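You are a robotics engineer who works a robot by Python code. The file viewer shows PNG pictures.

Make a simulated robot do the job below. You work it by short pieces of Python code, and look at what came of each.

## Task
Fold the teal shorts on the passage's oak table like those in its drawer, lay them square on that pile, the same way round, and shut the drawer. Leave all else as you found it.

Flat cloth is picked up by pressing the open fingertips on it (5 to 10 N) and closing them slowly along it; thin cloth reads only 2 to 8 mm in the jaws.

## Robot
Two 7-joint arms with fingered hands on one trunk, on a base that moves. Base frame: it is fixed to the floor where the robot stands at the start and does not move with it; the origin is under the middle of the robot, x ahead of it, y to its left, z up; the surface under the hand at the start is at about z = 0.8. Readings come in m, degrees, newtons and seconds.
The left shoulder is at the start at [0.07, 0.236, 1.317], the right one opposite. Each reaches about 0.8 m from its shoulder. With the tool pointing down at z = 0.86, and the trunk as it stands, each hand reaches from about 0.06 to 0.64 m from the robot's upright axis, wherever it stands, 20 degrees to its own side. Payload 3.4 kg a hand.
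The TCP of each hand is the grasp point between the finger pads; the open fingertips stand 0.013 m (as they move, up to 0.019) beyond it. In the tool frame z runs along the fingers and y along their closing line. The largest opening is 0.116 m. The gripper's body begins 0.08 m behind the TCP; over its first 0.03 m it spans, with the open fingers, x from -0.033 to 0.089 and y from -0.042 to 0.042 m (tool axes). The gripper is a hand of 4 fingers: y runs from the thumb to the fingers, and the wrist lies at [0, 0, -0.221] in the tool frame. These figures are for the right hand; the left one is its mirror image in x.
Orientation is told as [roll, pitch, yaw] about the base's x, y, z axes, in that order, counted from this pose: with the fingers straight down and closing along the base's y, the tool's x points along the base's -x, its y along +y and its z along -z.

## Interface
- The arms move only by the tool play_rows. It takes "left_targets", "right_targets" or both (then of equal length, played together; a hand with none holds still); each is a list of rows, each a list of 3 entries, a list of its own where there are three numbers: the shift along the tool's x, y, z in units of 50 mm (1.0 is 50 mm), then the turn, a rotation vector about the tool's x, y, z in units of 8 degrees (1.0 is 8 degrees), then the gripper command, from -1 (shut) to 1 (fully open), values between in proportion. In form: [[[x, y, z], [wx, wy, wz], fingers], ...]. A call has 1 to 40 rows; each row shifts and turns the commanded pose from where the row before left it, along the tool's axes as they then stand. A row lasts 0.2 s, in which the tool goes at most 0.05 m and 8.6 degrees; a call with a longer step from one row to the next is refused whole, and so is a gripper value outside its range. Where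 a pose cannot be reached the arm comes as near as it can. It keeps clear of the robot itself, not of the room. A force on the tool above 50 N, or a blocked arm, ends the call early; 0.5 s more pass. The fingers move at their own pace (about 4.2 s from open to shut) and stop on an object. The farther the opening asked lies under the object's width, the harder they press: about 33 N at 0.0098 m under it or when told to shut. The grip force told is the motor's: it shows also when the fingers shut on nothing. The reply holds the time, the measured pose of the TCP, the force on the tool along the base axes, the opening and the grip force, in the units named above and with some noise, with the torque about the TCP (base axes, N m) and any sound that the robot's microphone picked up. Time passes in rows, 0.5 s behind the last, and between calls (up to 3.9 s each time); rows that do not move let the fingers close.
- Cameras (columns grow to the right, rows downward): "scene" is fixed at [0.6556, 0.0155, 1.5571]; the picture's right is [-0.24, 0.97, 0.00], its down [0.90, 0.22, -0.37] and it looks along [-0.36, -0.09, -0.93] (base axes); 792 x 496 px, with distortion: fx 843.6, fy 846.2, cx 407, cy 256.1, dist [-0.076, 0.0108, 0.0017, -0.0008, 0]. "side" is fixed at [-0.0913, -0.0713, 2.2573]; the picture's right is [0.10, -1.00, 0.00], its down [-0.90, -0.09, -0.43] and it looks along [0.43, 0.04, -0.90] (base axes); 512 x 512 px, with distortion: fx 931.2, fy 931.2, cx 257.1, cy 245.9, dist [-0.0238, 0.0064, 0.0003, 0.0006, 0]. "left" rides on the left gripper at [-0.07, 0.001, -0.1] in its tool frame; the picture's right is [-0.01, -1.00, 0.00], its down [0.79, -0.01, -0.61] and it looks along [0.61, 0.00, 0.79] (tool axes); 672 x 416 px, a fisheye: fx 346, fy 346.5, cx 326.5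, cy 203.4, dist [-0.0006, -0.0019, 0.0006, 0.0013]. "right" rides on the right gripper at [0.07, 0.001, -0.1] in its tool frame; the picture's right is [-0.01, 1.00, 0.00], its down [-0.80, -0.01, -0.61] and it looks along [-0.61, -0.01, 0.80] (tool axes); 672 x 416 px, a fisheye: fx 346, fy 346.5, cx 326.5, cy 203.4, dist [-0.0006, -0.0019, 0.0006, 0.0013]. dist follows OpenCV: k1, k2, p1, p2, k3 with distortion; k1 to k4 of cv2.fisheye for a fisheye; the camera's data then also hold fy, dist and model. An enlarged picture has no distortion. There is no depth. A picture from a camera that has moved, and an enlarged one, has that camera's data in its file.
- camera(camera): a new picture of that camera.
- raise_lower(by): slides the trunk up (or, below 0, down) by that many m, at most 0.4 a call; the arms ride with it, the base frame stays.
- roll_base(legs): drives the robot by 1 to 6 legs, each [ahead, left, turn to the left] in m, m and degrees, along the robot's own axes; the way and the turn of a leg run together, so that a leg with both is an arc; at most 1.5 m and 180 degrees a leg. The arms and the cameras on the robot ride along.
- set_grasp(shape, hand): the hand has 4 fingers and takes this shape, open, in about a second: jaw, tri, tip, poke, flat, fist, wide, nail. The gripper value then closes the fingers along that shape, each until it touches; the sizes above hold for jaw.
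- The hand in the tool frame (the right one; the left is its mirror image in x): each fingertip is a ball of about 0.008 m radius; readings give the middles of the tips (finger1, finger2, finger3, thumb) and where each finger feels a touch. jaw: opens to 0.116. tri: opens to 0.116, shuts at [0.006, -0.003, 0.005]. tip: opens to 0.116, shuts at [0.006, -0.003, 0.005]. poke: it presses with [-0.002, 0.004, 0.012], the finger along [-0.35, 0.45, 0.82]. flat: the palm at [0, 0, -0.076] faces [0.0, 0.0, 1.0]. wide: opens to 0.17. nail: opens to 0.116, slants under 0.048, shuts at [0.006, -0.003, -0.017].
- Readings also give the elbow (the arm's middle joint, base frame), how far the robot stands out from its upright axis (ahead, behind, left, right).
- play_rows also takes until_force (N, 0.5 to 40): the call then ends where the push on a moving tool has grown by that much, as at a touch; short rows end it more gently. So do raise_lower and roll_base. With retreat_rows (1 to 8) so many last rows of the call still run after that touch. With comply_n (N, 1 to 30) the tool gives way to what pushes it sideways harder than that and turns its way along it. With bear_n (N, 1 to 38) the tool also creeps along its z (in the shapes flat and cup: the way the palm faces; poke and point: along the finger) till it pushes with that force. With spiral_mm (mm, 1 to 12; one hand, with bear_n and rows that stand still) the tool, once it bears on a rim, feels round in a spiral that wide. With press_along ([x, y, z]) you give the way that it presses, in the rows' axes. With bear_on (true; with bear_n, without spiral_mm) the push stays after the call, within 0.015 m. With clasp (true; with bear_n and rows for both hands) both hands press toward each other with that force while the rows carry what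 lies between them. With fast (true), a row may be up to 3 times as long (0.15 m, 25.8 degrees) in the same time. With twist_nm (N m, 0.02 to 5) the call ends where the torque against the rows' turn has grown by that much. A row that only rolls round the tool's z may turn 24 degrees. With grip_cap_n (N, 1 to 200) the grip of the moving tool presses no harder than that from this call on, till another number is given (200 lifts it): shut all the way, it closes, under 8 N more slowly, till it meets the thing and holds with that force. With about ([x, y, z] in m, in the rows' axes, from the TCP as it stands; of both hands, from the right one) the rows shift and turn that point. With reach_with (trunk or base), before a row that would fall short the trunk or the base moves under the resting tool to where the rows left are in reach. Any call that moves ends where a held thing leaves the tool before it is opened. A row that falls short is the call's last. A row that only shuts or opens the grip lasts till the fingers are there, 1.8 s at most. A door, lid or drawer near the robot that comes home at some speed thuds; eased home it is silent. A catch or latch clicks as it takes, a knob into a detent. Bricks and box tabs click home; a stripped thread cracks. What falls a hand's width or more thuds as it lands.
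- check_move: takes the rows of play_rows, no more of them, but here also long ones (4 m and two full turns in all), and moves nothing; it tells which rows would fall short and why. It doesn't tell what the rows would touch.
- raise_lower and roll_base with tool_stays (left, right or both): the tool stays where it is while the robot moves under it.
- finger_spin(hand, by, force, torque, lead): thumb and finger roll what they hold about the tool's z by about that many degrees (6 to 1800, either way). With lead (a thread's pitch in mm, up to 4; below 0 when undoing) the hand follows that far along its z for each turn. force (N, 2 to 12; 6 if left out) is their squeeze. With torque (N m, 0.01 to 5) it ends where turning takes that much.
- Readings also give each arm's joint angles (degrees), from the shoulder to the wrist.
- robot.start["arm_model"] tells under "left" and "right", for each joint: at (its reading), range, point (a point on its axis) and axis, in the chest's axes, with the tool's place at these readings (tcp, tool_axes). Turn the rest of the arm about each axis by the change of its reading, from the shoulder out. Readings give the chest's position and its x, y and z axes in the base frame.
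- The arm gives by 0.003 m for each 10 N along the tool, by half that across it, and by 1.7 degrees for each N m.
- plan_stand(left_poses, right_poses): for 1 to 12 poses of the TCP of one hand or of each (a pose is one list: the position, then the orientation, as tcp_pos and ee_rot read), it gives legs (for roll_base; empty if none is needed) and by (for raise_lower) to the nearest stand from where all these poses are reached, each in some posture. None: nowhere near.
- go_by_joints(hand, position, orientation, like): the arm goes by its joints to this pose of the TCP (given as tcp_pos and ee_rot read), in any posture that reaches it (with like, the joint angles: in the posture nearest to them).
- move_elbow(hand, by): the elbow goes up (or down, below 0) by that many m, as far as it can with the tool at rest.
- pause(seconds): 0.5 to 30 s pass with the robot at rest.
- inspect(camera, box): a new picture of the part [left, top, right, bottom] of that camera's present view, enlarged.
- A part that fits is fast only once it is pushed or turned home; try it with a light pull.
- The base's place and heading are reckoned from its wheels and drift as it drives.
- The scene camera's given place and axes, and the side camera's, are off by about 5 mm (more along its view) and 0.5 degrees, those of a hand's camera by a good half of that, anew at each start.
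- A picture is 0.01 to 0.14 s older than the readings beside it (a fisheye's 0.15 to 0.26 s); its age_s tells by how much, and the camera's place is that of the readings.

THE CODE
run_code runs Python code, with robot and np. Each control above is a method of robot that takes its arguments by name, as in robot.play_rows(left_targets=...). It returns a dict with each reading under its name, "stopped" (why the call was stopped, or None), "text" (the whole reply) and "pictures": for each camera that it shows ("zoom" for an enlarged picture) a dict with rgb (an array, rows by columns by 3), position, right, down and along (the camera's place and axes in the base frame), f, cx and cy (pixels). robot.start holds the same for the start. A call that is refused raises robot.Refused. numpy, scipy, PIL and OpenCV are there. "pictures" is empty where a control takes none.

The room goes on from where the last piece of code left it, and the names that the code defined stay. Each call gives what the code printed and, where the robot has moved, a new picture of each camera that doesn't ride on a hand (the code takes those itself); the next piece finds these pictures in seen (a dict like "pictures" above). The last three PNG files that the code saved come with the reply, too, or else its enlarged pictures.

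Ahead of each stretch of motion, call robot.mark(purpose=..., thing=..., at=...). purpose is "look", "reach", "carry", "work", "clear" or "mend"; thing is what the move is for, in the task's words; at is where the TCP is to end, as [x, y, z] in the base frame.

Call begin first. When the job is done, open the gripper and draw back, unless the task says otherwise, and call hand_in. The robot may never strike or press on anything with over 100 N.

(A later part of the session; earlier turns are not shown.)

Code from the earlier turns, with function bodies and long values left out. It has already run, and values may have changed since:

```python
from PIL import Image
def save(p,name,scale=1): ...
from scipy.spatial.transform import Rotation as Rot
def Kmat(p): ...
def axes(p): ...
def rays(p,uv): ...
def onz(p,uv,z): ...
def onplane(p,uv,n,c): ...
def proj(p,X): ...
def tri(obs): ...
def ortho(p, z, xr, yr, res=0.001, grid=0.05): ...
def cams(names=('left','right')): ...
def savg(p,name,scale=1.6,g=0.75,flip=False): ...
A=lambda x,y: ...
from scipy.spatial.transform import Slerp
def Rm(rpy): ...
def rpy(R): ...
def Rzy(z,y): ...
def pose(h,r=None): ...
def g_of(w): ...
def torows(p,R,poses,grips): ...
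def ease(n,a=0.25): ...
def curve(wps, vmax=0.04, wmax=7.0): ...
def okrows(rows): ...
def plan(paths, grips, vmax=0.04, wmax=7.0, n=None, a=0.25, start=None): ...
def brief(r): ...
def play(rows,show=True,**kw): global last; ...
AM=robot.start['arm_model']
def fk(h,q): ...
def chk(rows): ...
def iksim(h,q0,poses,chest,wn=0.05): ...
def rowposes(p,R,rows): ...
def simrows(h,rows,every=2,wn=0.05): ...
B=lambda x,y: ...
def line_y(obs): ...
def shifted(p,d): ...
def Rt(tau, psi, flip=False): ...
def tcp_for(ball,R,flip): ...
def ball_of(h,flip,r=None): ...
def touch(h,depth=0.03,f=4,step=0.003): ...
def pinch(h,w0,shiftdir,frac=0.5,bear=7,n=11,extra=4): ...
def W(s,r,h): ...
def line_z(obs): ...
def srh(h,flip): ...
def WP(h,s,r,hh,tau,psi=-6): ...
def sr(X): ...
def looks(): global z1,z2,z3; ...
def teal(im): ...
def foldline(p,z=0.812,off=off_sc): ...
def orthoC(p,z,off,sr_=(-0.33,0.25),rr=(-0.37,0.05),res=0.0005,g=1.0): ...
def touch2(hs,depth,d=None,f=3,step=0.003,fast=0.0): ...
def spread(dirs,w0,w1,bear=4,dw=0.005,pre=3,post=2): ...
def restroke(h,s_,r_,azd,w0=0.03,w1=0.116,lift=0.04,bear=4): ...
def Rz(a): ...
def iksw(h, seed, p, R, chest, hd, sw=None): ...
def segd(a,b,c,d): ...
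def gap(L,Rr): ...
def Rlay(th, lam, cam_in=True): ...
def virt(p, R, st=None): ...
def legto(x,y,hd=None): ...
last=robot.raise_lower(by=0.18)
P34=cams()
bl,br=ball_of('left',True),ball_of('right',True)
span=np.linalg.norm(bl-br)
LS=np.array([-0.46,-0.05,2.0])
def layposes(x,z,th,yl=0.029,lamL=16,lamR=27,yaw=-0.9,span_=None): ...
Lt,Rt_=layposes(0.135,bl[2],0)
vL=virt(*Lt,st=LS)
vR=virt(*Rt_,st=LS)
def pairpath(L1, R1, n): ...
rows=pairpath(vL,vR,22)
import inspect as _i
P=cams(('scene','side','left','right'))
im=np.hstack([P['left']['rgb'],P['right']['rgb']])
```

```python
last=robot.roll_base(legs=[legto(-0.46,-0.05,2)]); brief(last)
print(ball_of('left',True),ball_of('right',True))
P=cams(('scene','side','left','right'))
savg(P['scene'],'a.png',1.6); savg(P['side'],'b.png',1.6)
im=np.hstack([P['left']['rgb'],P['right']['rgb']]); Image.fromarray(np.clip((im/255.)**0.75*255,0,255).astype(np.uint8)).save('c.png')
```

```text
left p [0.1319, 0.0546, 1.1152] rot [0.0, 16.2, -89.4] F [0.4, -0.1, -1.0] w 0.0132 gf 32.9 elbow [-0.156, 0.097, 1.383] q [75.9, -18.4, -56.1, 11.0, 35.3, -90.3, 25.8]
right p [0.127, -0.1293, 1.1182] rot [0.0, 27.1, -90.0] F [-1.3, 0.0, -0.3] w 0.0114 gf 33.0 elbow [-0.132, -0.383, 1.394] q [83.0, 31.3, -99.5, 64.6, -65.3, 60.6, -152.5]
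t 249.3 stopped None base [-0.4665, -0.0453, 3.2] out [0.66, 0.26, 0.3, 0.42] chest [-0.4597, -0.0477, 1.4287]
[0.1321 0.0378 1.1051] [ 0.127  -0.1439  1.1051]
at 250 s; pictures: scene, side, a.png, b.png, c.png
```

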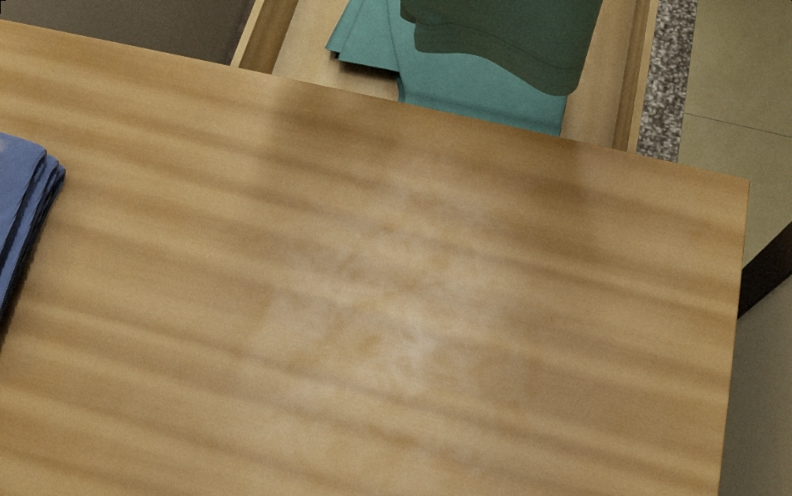

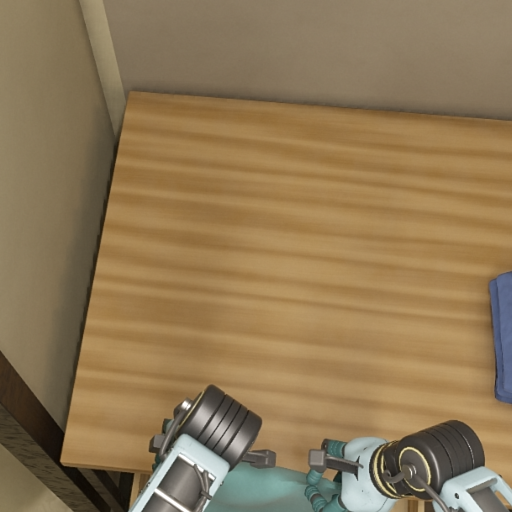

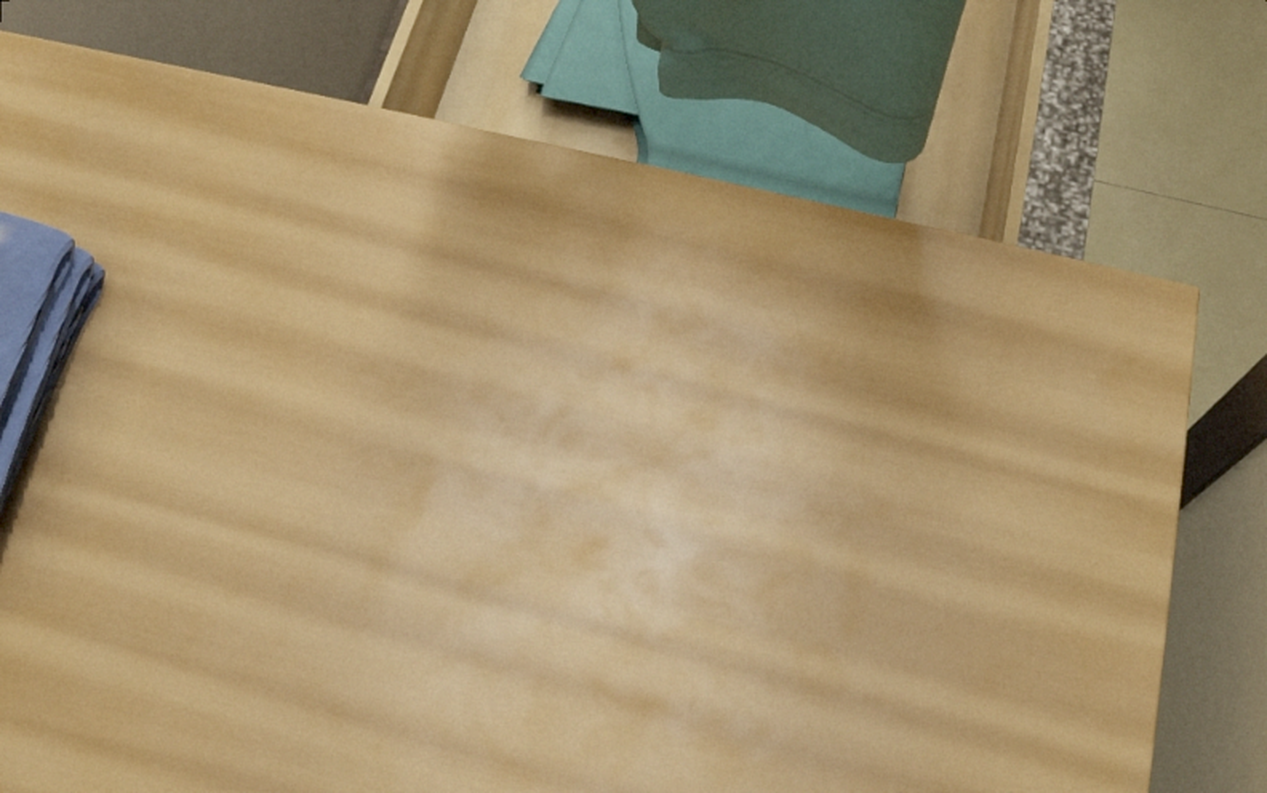

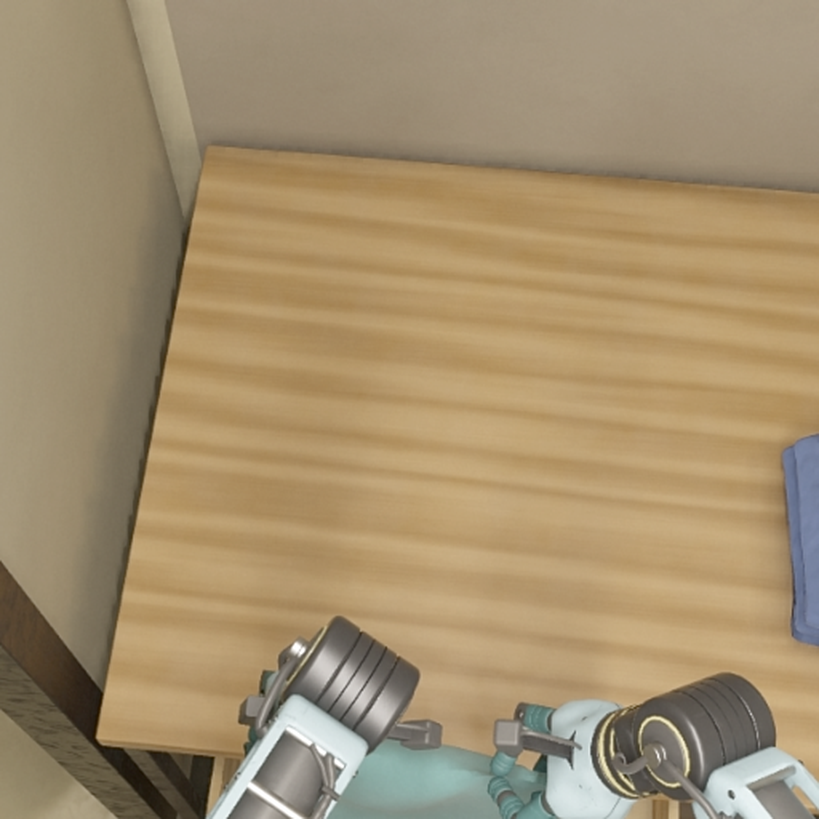

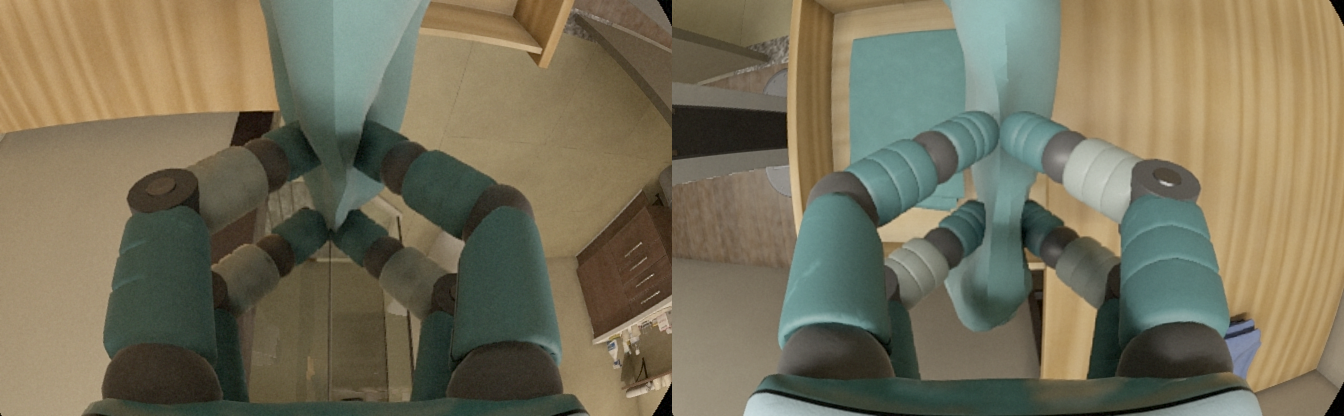

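```python
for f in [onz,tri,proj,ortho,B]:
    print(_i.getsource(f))
pr=P['right']; savg(pr,'a.png',2.0)
im=ortho(pr,0.665,(-0.25,0.25),(-0.35,0.25),0.0007)
print(type(im))
```

```text
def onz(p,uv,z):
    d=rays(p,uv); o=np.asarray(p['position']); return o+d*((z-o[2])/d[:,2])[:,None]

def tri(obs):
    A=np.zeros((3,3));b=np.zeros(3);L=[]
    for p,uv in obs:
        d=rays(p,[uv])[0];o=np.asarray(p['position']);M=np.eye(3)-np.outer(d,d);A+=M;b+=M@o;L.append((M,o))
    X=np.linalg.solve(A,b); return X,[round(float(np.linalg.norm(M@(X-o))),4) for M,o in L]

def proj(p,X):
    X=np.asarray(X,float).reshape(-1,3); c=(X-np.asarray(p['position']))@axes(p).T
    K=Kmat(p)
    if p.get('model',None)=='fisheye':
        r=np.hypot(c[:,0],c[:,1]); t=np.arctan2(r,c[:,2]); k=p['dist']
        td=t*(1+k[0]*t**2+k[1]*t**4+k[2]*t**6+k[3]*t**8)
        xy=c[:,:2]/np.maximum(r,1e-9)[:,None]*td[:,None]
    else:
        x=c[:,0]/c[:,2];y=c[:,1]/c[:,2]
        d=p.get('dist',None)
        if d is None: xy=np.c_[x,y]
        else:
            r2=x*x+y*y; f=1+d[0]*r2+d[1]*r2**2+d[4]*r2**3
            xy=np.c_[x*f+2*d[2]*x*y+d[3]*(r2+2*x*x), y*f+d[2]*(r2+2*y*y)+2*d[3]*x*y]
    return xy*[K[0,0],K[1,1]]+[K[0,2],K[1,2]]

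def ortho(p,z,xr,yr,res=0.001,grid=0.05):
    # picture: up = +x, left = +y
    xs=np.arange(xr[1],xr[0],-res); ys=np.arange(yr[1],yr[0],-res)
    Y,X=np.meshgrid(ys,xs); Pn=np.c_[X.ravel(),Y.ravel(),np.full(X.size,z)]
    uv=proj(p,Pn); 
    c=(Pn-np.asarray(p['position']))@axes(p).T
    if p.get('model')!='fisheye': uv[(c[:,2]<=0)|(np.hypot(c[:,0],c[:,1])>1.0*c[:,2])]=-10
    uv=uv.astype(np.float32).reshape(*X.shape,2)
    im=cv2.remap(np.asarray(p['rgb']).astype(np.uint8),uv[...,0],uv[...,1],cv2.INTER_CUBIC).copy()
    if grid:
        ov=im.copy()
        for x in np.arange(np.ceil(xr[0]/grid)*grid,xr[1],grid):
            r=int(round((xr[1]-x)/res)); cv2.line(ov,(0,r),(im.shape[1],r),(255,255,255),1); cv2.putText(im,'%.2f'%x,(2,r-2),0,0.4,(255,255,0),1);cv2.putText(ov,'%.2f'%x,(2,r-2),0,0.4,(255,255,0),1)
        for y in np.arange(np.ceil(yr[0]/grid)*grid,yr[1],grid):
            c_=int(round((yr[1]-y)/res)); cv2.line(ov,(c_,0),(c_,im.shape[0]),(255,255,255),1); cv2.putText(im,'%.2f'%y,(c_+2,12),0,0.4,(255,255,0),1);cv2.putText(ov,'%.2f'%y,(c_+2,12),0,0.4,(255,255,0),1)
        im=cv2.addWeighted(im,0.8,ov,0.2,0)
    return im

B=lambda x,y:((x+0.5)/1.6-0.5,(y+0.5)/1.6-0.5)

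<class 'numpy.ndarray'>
at 250 s; pictures: a.png
```

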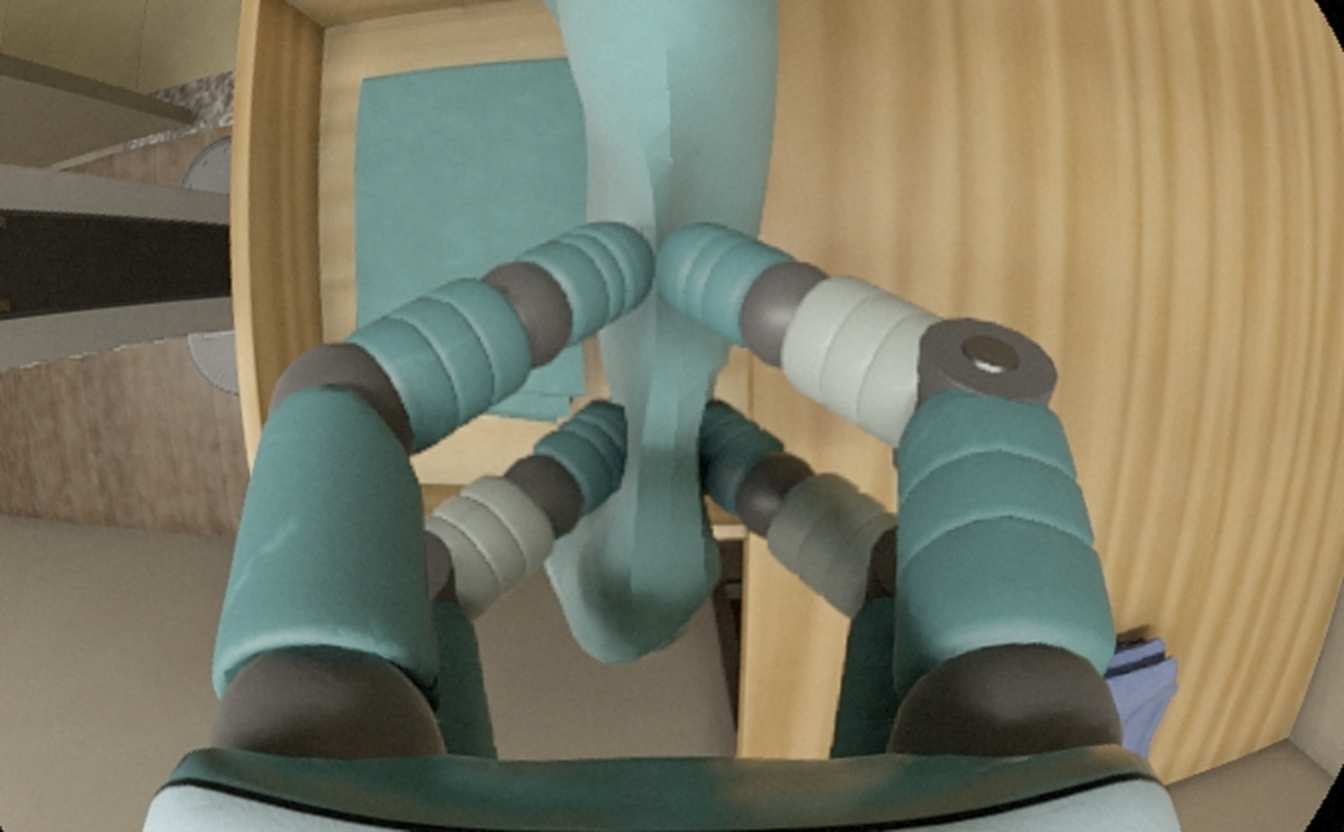

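```python
C2=lambda x,y:((x+0.5)/2-0.5,(y+0.5)/2-0.5)
for z in (0.66,0.668):
    print(z, onz(pr,[C2(362,78),C2(460,66),C2(565,58),C2(356,200),C2(357,320),C2(571,419),C2(584,395)],z).round(4).tolist())
print('table edge',onz(pr,[C2(747,560),C2(738,750),C2(750,370)],0.8).round(4).tolist())
sc=P['scene']
for z in (0.66,):
    print('scene',onz(sc,[B(522,76),B(545,96),B(637,118),B(897,215),B(905,165),B(648,163)],z).round(4).tolist())
print('table edge scene',onz(sc,[B(370,104),B(1020,246),B(1198,289)],0.8).round(4).tolist())
for z in (0.84,0.85,0.86):
    print('waist',z,onz(sc,[B(660,93),B(700,99),B(760,101),B(830,130),B(900,162),B(922,150)],z).round(4).tolist())
im1=ortho(pr,0.665,(-0.25,0.25),(-0.35,0.25),0.0008); im2=ortho(sc,0.665,(-0.25,0.25),(-0.35,0.25),0.0008)
Image.fromarray(np.hstack([im1,im2])).save('a.png')
```

```text
0.66 [[-0.1354, 0.0858, 0.66], [-0.0416, 0.0856, 0.66], [0.0511, 0.0857, 0.66], [-0.138, -0.028, 0.66], [-0.1395, -0.1354, 0.66], [0.0531, -0.2259, 0.66], [0.0649, -0.2053, 0.66]]
0.668 [[-0.1318, 0.0831, 0.668], [-0.0392, 0.0829, 0.668], [0.0522, 0.0829, 0.668], [-0.1343, -0.0292, 0.668], [-0.1358, -0.1351, 0.668], [0.0541, -0.2244, 0.668], [0.0657, -0.204, 0.668]]
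table edge [[0.1877, -0.2979, 0.8], [0.1882, -0.4633, 0.8], [0.1867, -0.1674, 0.8]]
scene [[0.0612, -0.238, 0.66], [0.0752, -0.215, 0.66], [0.0777, -0.1394, 0.66], [0.1138, 0.0737, 0.66], [0.0686, 0.0722, 0.66], [0.1154, -0.1211, 0.66]]
table edge scene [[0.1993, -0.291, 0.8], [0.201, 0.1451, 0.8], [0.2031, 0.2605, 0.8]]
waist 0.84 [[0.172, -0.0988, 0.84], [0.1703, -0.0732, 0.84], [0.1626, -0.0361, 0.84], [0.1729, 0.0109, 0.84], [0.185, 0.0575, 0.84], [0.173, 0.0693, 0.84]]
waist 0.85 [[0.1788, -0.0972, 0.85], [0.1771, -0.072, 0.85], [0.1694, -0.0354, 0.85], [0.1796, 0.0109, 0.85], [0.1916, 0.0569, 0.85], [0.1797, 0.0686, 0.85]]
waist 0.86 [[0.1855, -0.0956, 0.86], [0.1839, -0.0707, 0.86], [0.1763, -0.0347, 0.86], [0.1863, 0.011, 0.86], [0.1981, 0.0563, 0.86], [0.1865, 0.0678, 0.86]]
at 250 s; pictures: a.png
```

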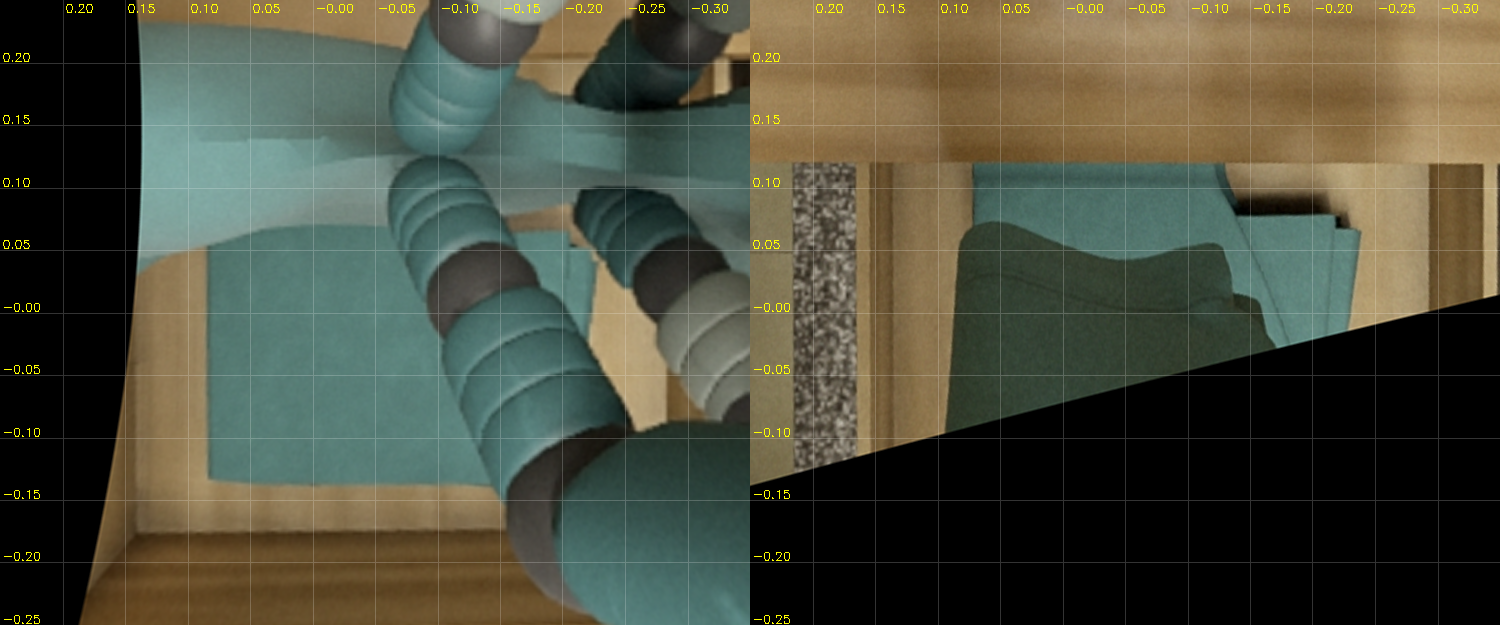

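```python
def laypath(keys,dz=0,yl=0.035,yaw=-0.6,lamL=16,lamR=27):
    L=[];R_=[]
    for x,z,th in keys:
        a,b=layposes(x,z+dz,th,yl=yl,yaw=yaw,lamL=lamL,lamR=lamR); L.append(a); R_.append(b)
    return {'left':L,'right':R_}
keys=[(0.112,0.925,0),(0.108,0.89,8),(0.098,0.858,18),(0.05,0.825,26),(-0.02,0.775,32),(-0.085,0.735,35)]
for dz in (0.18,0.22,0.26):
    rws=plan(laypath(keys,dz),{'left':-1,'right':-1},vmax=0.02,wmax=4)
    print(dz,len(rws['left_targets']),chk(rws))
```

```text
0.18 21 every row is in reach
0.22 22 every row is in reach
0.26 24 every row is in reach
at 254 s; pictures: scene, side
```

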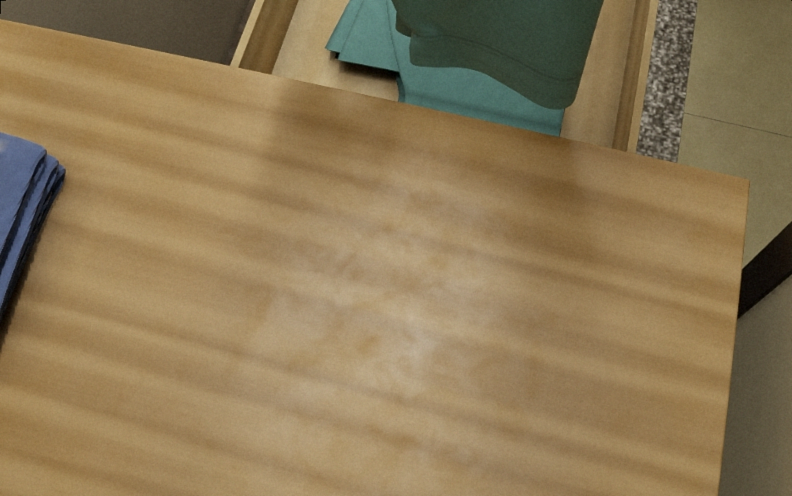

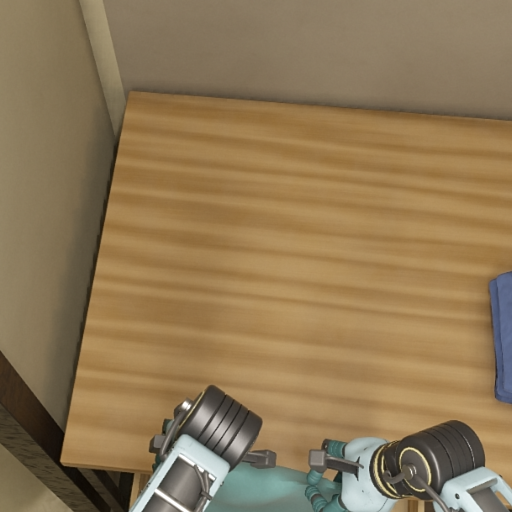

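```python
def simw(h,rws,every=3,wn=0.05):
    hd=last['robot x, y, heading'][2]; ch=np.array(last['chest position']); M=Rz(-hd)
    ps=[(M@(p-ch),M@R) for p,R in rowposes(*pose(h),rws)]
    o=iksim(h,last[h+'_joint angles'],ps,np.zeros(3),wn)
    for i,(q,e,el) in enumerate(o):
        if i%every==0 or i==len(o)-1: print(h,i,q.round(0),round(e,4),(M.T@el+ch).round(3))
print(AM['right']['range'],AM['left']['range'])
rws=plan(laypath(keys,0.18),{'left':-1,'right':-1},vmax=0.02,wmax=4)
simw('left',rws['left_targets']); simw('right',rws['right_targets'])
for k in range(3):
    sc=cams(('scene',))['scene']; 
    a=np.asarray(sc['rgb']).astype(int)
    col=a[:140,555]; m=(col[:,1]<110)&(col[:,0]<85)&(col[:,2]<85); print(np.where(m)[0].max())
savg(sc,'a.png',1.6)
```

```text
[[-66.0, 170.0], [-23.0, 147.0], [-147.0, 147.0], [2.0, 144.0], [-164.0, 164.0], [-115.0, 115.0], [-172.0, 172.0]] [[-66.0, 170.0], [-23.0, 147.0], [-147.0, 147.0], [2.0, 144.0], [-164.0, 164.0], [-115.0, 115.0], [-172.0, 172.0]]
left 0 [ 72. -14. -58.  21.  36. -94.  29.] 0.0 [-0.15   0.116  1.366]
left 3 [ 65.  -2. -65.  48.  39. -98.  40.] 0.0 [-0.153  0.172  1.325]
left 6 [ 58.   7. -73.  65.  34. -90.  53.] 0.0 [-0.169  0.211  1.291]
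left 9 [ 52.  15. -80.  81.  25. -87.  67.] 0.0 [-0.192  0.246  1.266]
left 12 [ 46.  19. -86.  90.  15. -87.  77.] 0.0 [-0.216  0.263  1.243]
left 15 [ 38.  20. -89.  94.   5. -87.  84.] 0.0 [-0.245  0.27   1.22 ]
left 18 [ 31.  21. -90.  95.  -4. -88.  88.] 0.0 [-0.275  0.272  1.201]
left 20 [ 27.  21. -88.  95.  -8. -87.  88.] 0.0 [-0.288  0.272  1.194]
right 0 [  81.   32.  -97.   66.  -68.   61. -152.] 0.0 [-0.131 -0.388  1.388]
right 3 [  76.   38.  -93.   76.  -78.   56. -146.] 0.0 [-0.147 -0.413  1.373]
right 6 [  70.   43.  -95.   87.  -95.   41. -139.] 0.0 [-0.166 -0.433  1.351]
right 9 [  63.   49.  -97.   99. -124.   31. -119.] 0.0 [-0.192 -0.456  1.335]
right 12 [  47.   52.  -89.  106. -150.   31. -106.] 0.0 [-0.23  -0.469  1.299]
right 15 [  17.   50.  -66.  108. -164.   33. -112.] 0.0078 [-0.302 -0.468  1.246]
right 18 [ -15.   36.  -35.  109. -164.   33. -142.] 0.0029 [-0.408 -0.426  1.199]
right 20 [ -20.   32.  -31.  108. -164.   32. -148.] 0.0012 [-0.43  -0.413  1.195]
136
136
136
at 254 s; pictures: a.png
```

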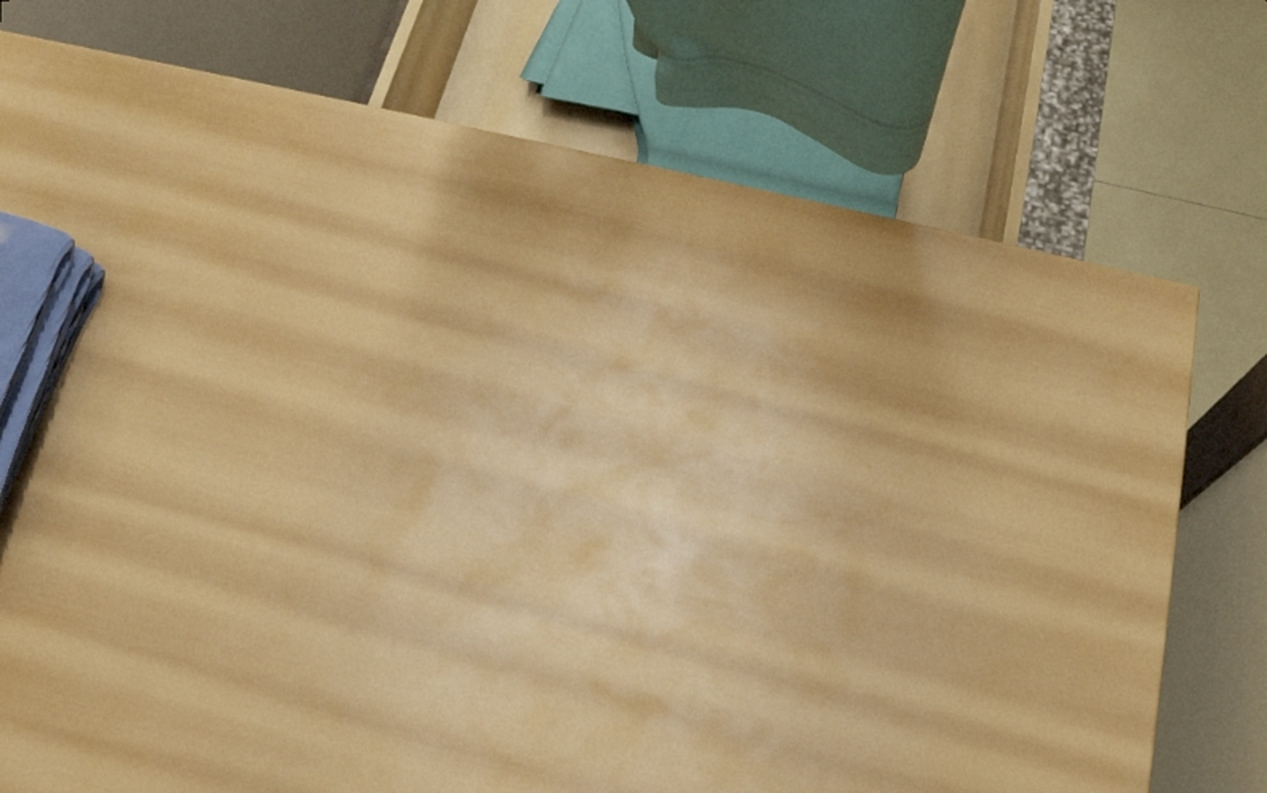

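```python
robot.mark(purpose='carry',thing='teal shorts',at=[0.108,0.05,0.935])
rws=plan(laypath([(0.108,1.105,0)]),{'left':-1,'right':-1},vmax=0.008,wmax=3)
print(len(rws['left_targets']))
play(rws,show=False)
last=robot.raise_lower(by=-0.175); brief(last)
print(ball_of('left',True),ball_of('right',True))
P=cams(('scene','side','left','right'))
savg(P['scene'],'a.png',1.6); savg(P['side'],'b.png',1.6)
im=np.hstack([P['left']['rgb'],P['right']['rgb']]); Image.fromarray(np.clip((im/255.)**0.75*255,0,255).astype(np.uint8)).save('c.png')
```

```text
4
left p [0.1043, 0.0544, 0.9418] rot [0.2, 16.0, -90.5] F [0.8, -0.3, -1.2] w 0.0132 gf 32.9 elbow [-0.155, 0.164, 1.155] q [65.6, -3.7, -58.8, 45.7, 36.9, -103.0, 35.5]
right p [0.1044, -0.1348, 0.9442] rot [0.1, 26.9, -90.8] F [-1.1, 1.3, 0.0] w 0.0114 gf 32.6 elbow [-0.141, -0.405, 1.223] q [83.8, 36.3, -100.6, 73.7, -67.8, 58.2, -147.5]
t 259.8 stopped None base [-0.4665, -0.0453, 3.2] out [0.63, 0.26, 0.3, 0.45] chest [-0.4617, -0.0481, 1.254]
[0.1042 0.0375 0.9318] [ 0.1042 -0.1495  0.9311]
at 261 s; pictures: scene, side, a.png, b.png, c.png
```

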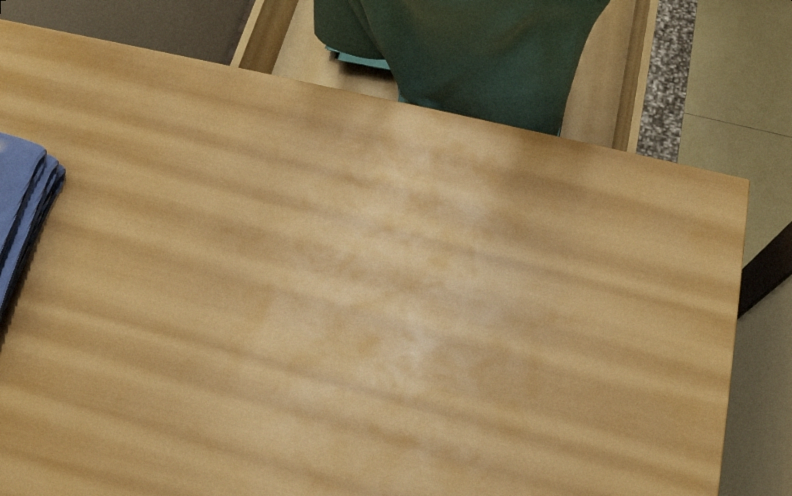

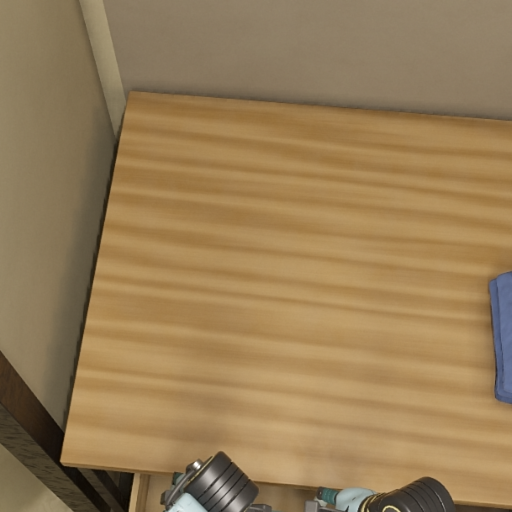

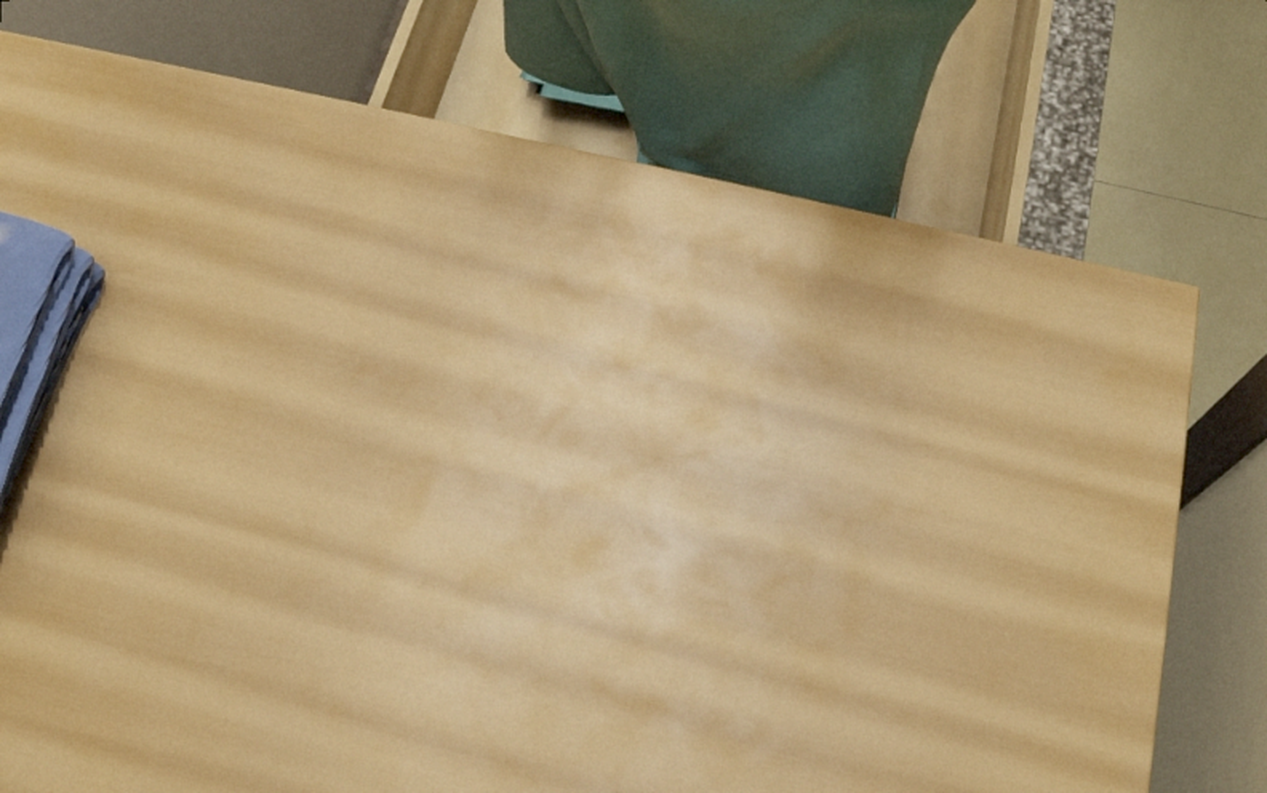

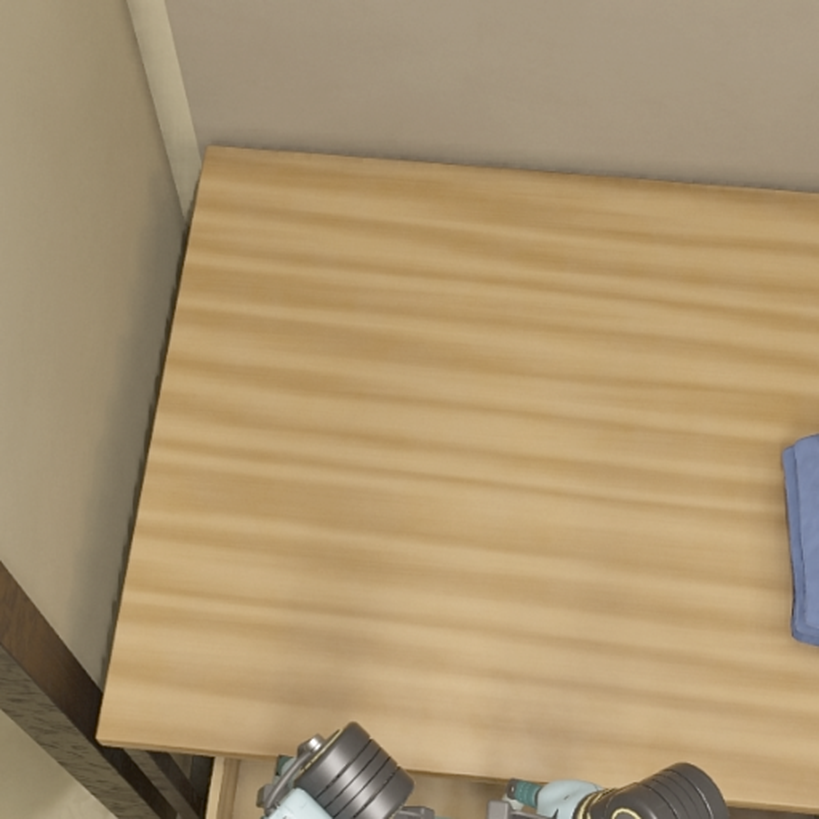

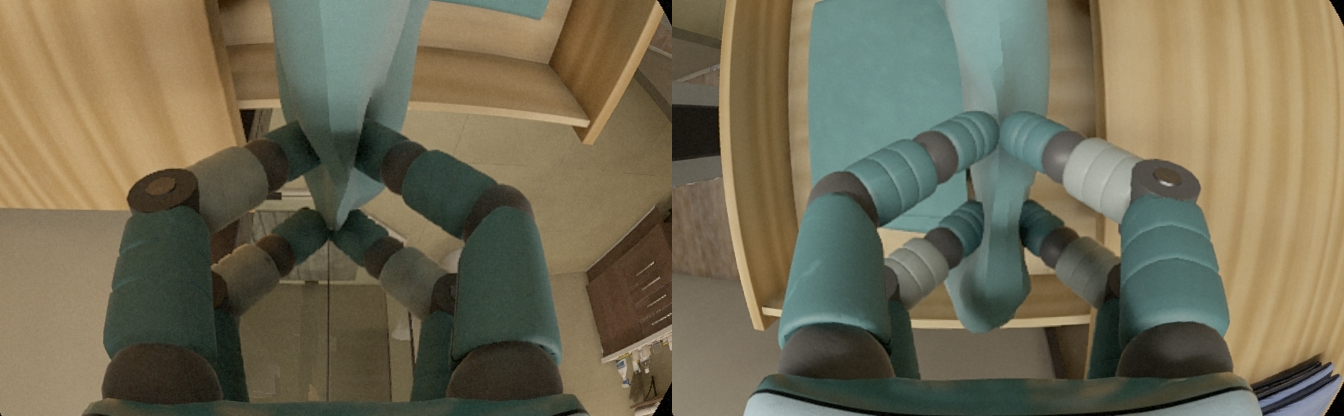

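```python
robot.mark(purpose='carry',thing='teal shorts',at=[-0.085,0.05,0.745])
rws=plan(laypath([(0.108,0.895,10),(0.104,0.862,20)],yl=0.036),{'left':-1,'right':-1},vmax=0.012,wmax=3)
print(len(rws['left_targets']),chk(rws))
play(rws)
print(ball_of('left',True),ball_of('right',True))
P=cams(('scene','side','left','right'))
savg(P['scene'],'a.png',1.6); savg(P['left'],'b.png',1.6); savg(P['right'],'c.png',1.6)
```

```text
8 every row is in reach
left p [0.1006, 0.053, 0.8707] rot [20.6, 14.9, -85.3] F [1.5, -1.3, -1.4] w 0.0132 gf 32.9 elbow [-0.189, 0.212, 1.09] q [51.1, 7.0, -65.7, 68.6, 22.4, -89.6, 51.8]
right p [0.0993, -0.1342, 0.8738] rot [22.0, 25.4, -80.7] F [-1.6, -0.3, -0.6] w 0.0114 gf 33.1 elbow [-0.158, -0.429, 1.204] q [79.8, 41.7, -110.5, 87.7, -93.7, 29.4, -134.5]
t 263.9 stopped None base [-0.4665, -0.0453, 3.2] out [0.61, 0.26, 0.32, 0.47] chest [-0.462, -0.048, 1.2534]
  > left joints allow a turn about the tool's z of: [240.0, -140.0]
  > right joints allow a turn about the tool's z of: [310.0, -30.0]
[0.1038 0.036  0.8613] [ 0.1036 -0.1489  0.8615]
at 264 s; pictures: scene, side, a.png, b.png, c.png
```

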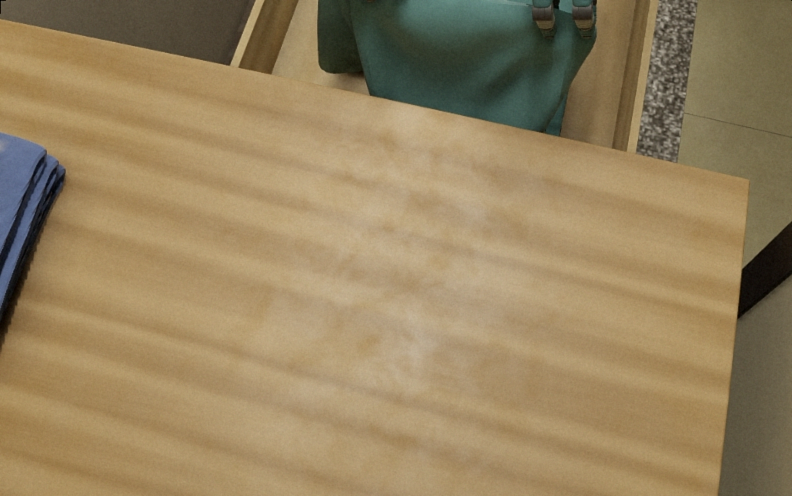

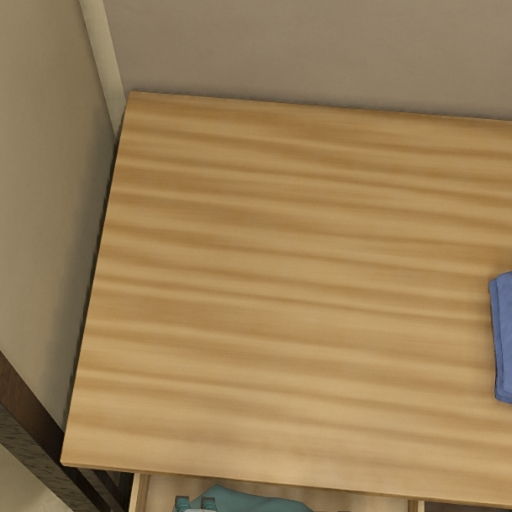

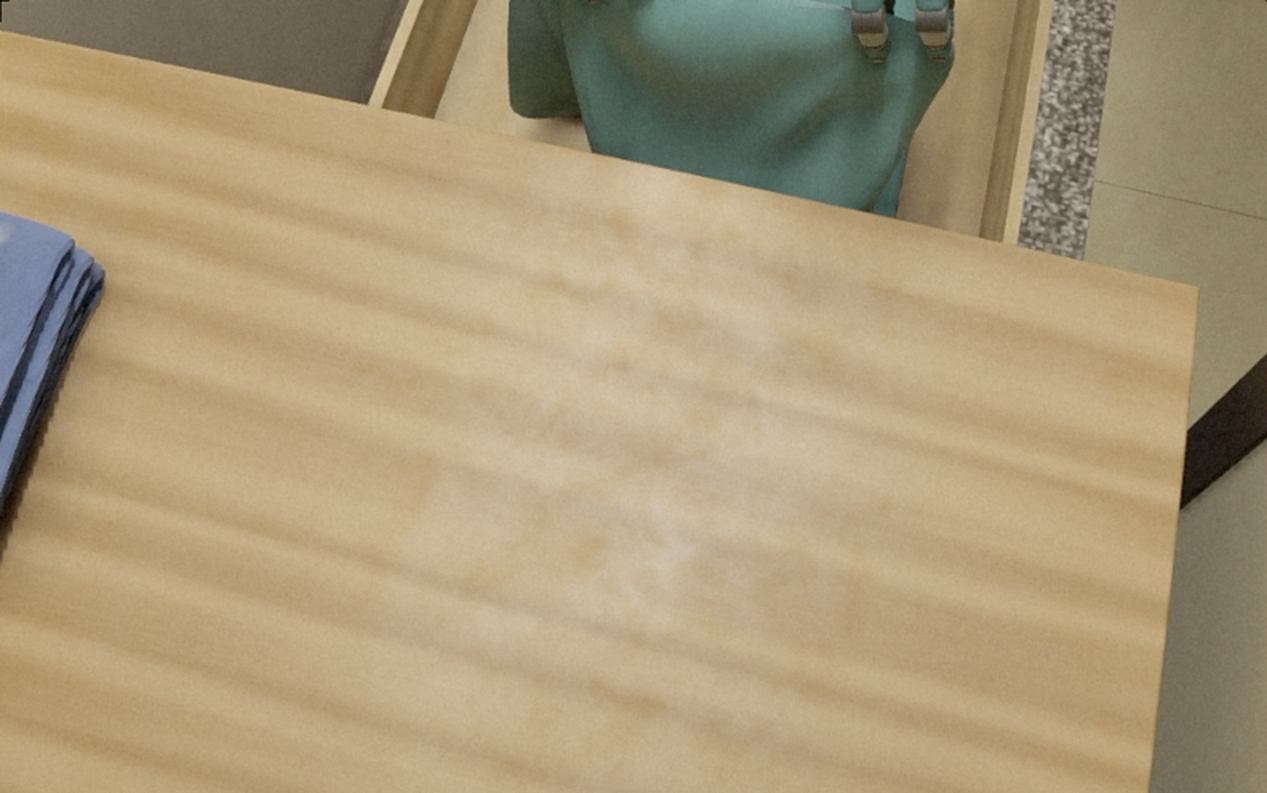

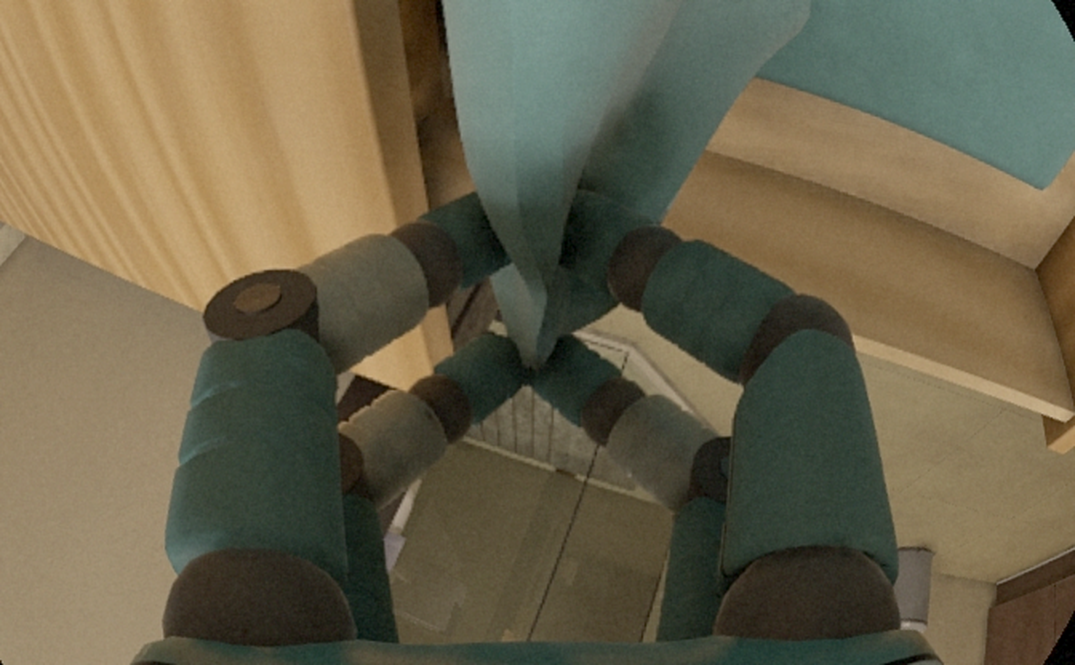

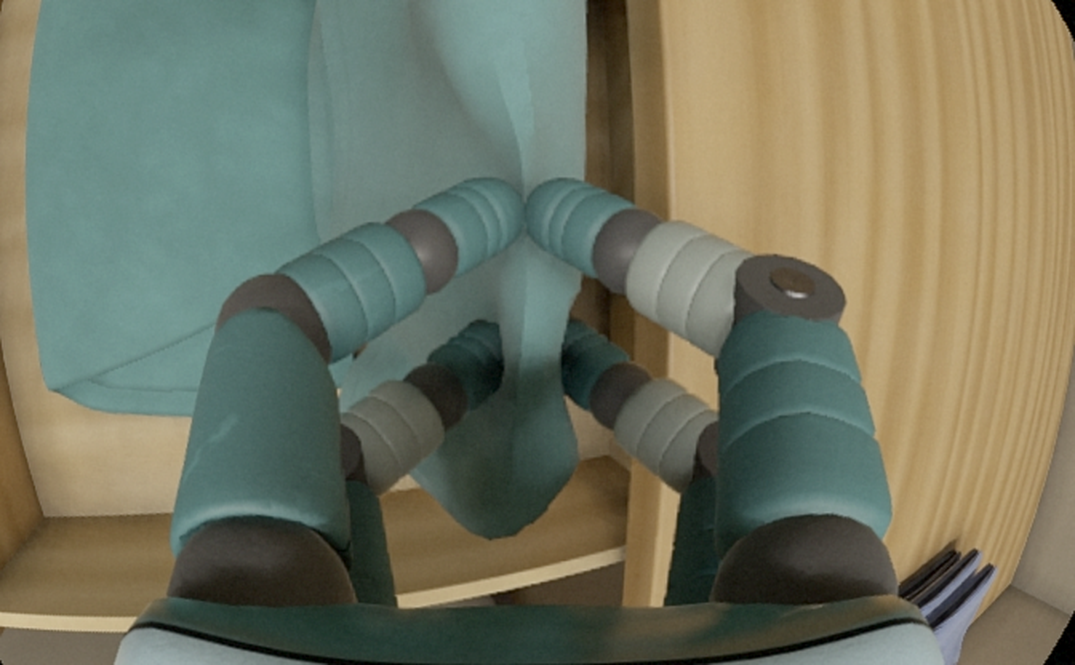

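```python
pr=P['right']
for z in (0.668,0.68,0.69):
    print(z,onz(pr,[B(316,5),B(309,100),B(315,210),B(330,290)],z).round(3).tolist())
print('left hem corner',onz(P['left'],[B(810,20),B(757,77)],0.675).round(3).tolist())
zz=robot.inspect(camera='side',box=[130,412,350,512])['pictures']['zoom']; savg(zz,'a.png',1.5)
z2=robot.inspect(camera='scene',box=[290,0,630,160])['pictures']['zoom']; savg(z2,'b.png',1.5)
sd=P['side']
for z in (0.66,0.70,0.75): print(z,onz(sd,[(215,485),(300,502)],z).round(3).tolist())
print('table edge side',onz(sd,[(215,479),(300,487)],0.8).round(3).tolist())
```

```text
0.668 [[0.048, 0.02, 0.668], [0.046, -0.04, 0.668], [0.049, -0.103, 0.668], [0.056, -0.149, 0.668]]
0.68 [[0.048, 0.015, 0.68], [0.046, -0.042, 0.68], [0.049, -0.103, 0.68], [0.056, -0.147, 0.68]]
0.69 [[0.048, 0.01, 0.69], [0.047, -0.045, 0.69], [0.05, -0.104, 0.69], [0.056, -0.146, 0.69]]
left hem corner [[0.03, 0.036, 0.675], [0.048, 0.074, 0.675]]
0.66 [[0.211, 0.03, 0.66], [0.197, -0.115, 0.66]]
0.7 [[0.204, 0.028, 0.7], [0.19, -0.114, 0.7]]
0.75 [[0.194, 0.025, 0.75], [0.181, -0.113, 0.75]]
table edge side [[0.194, 0.023, 0.8], [0.195, -0.109, 0.8]]
at 264 s; pictures: a.png, b.png
```

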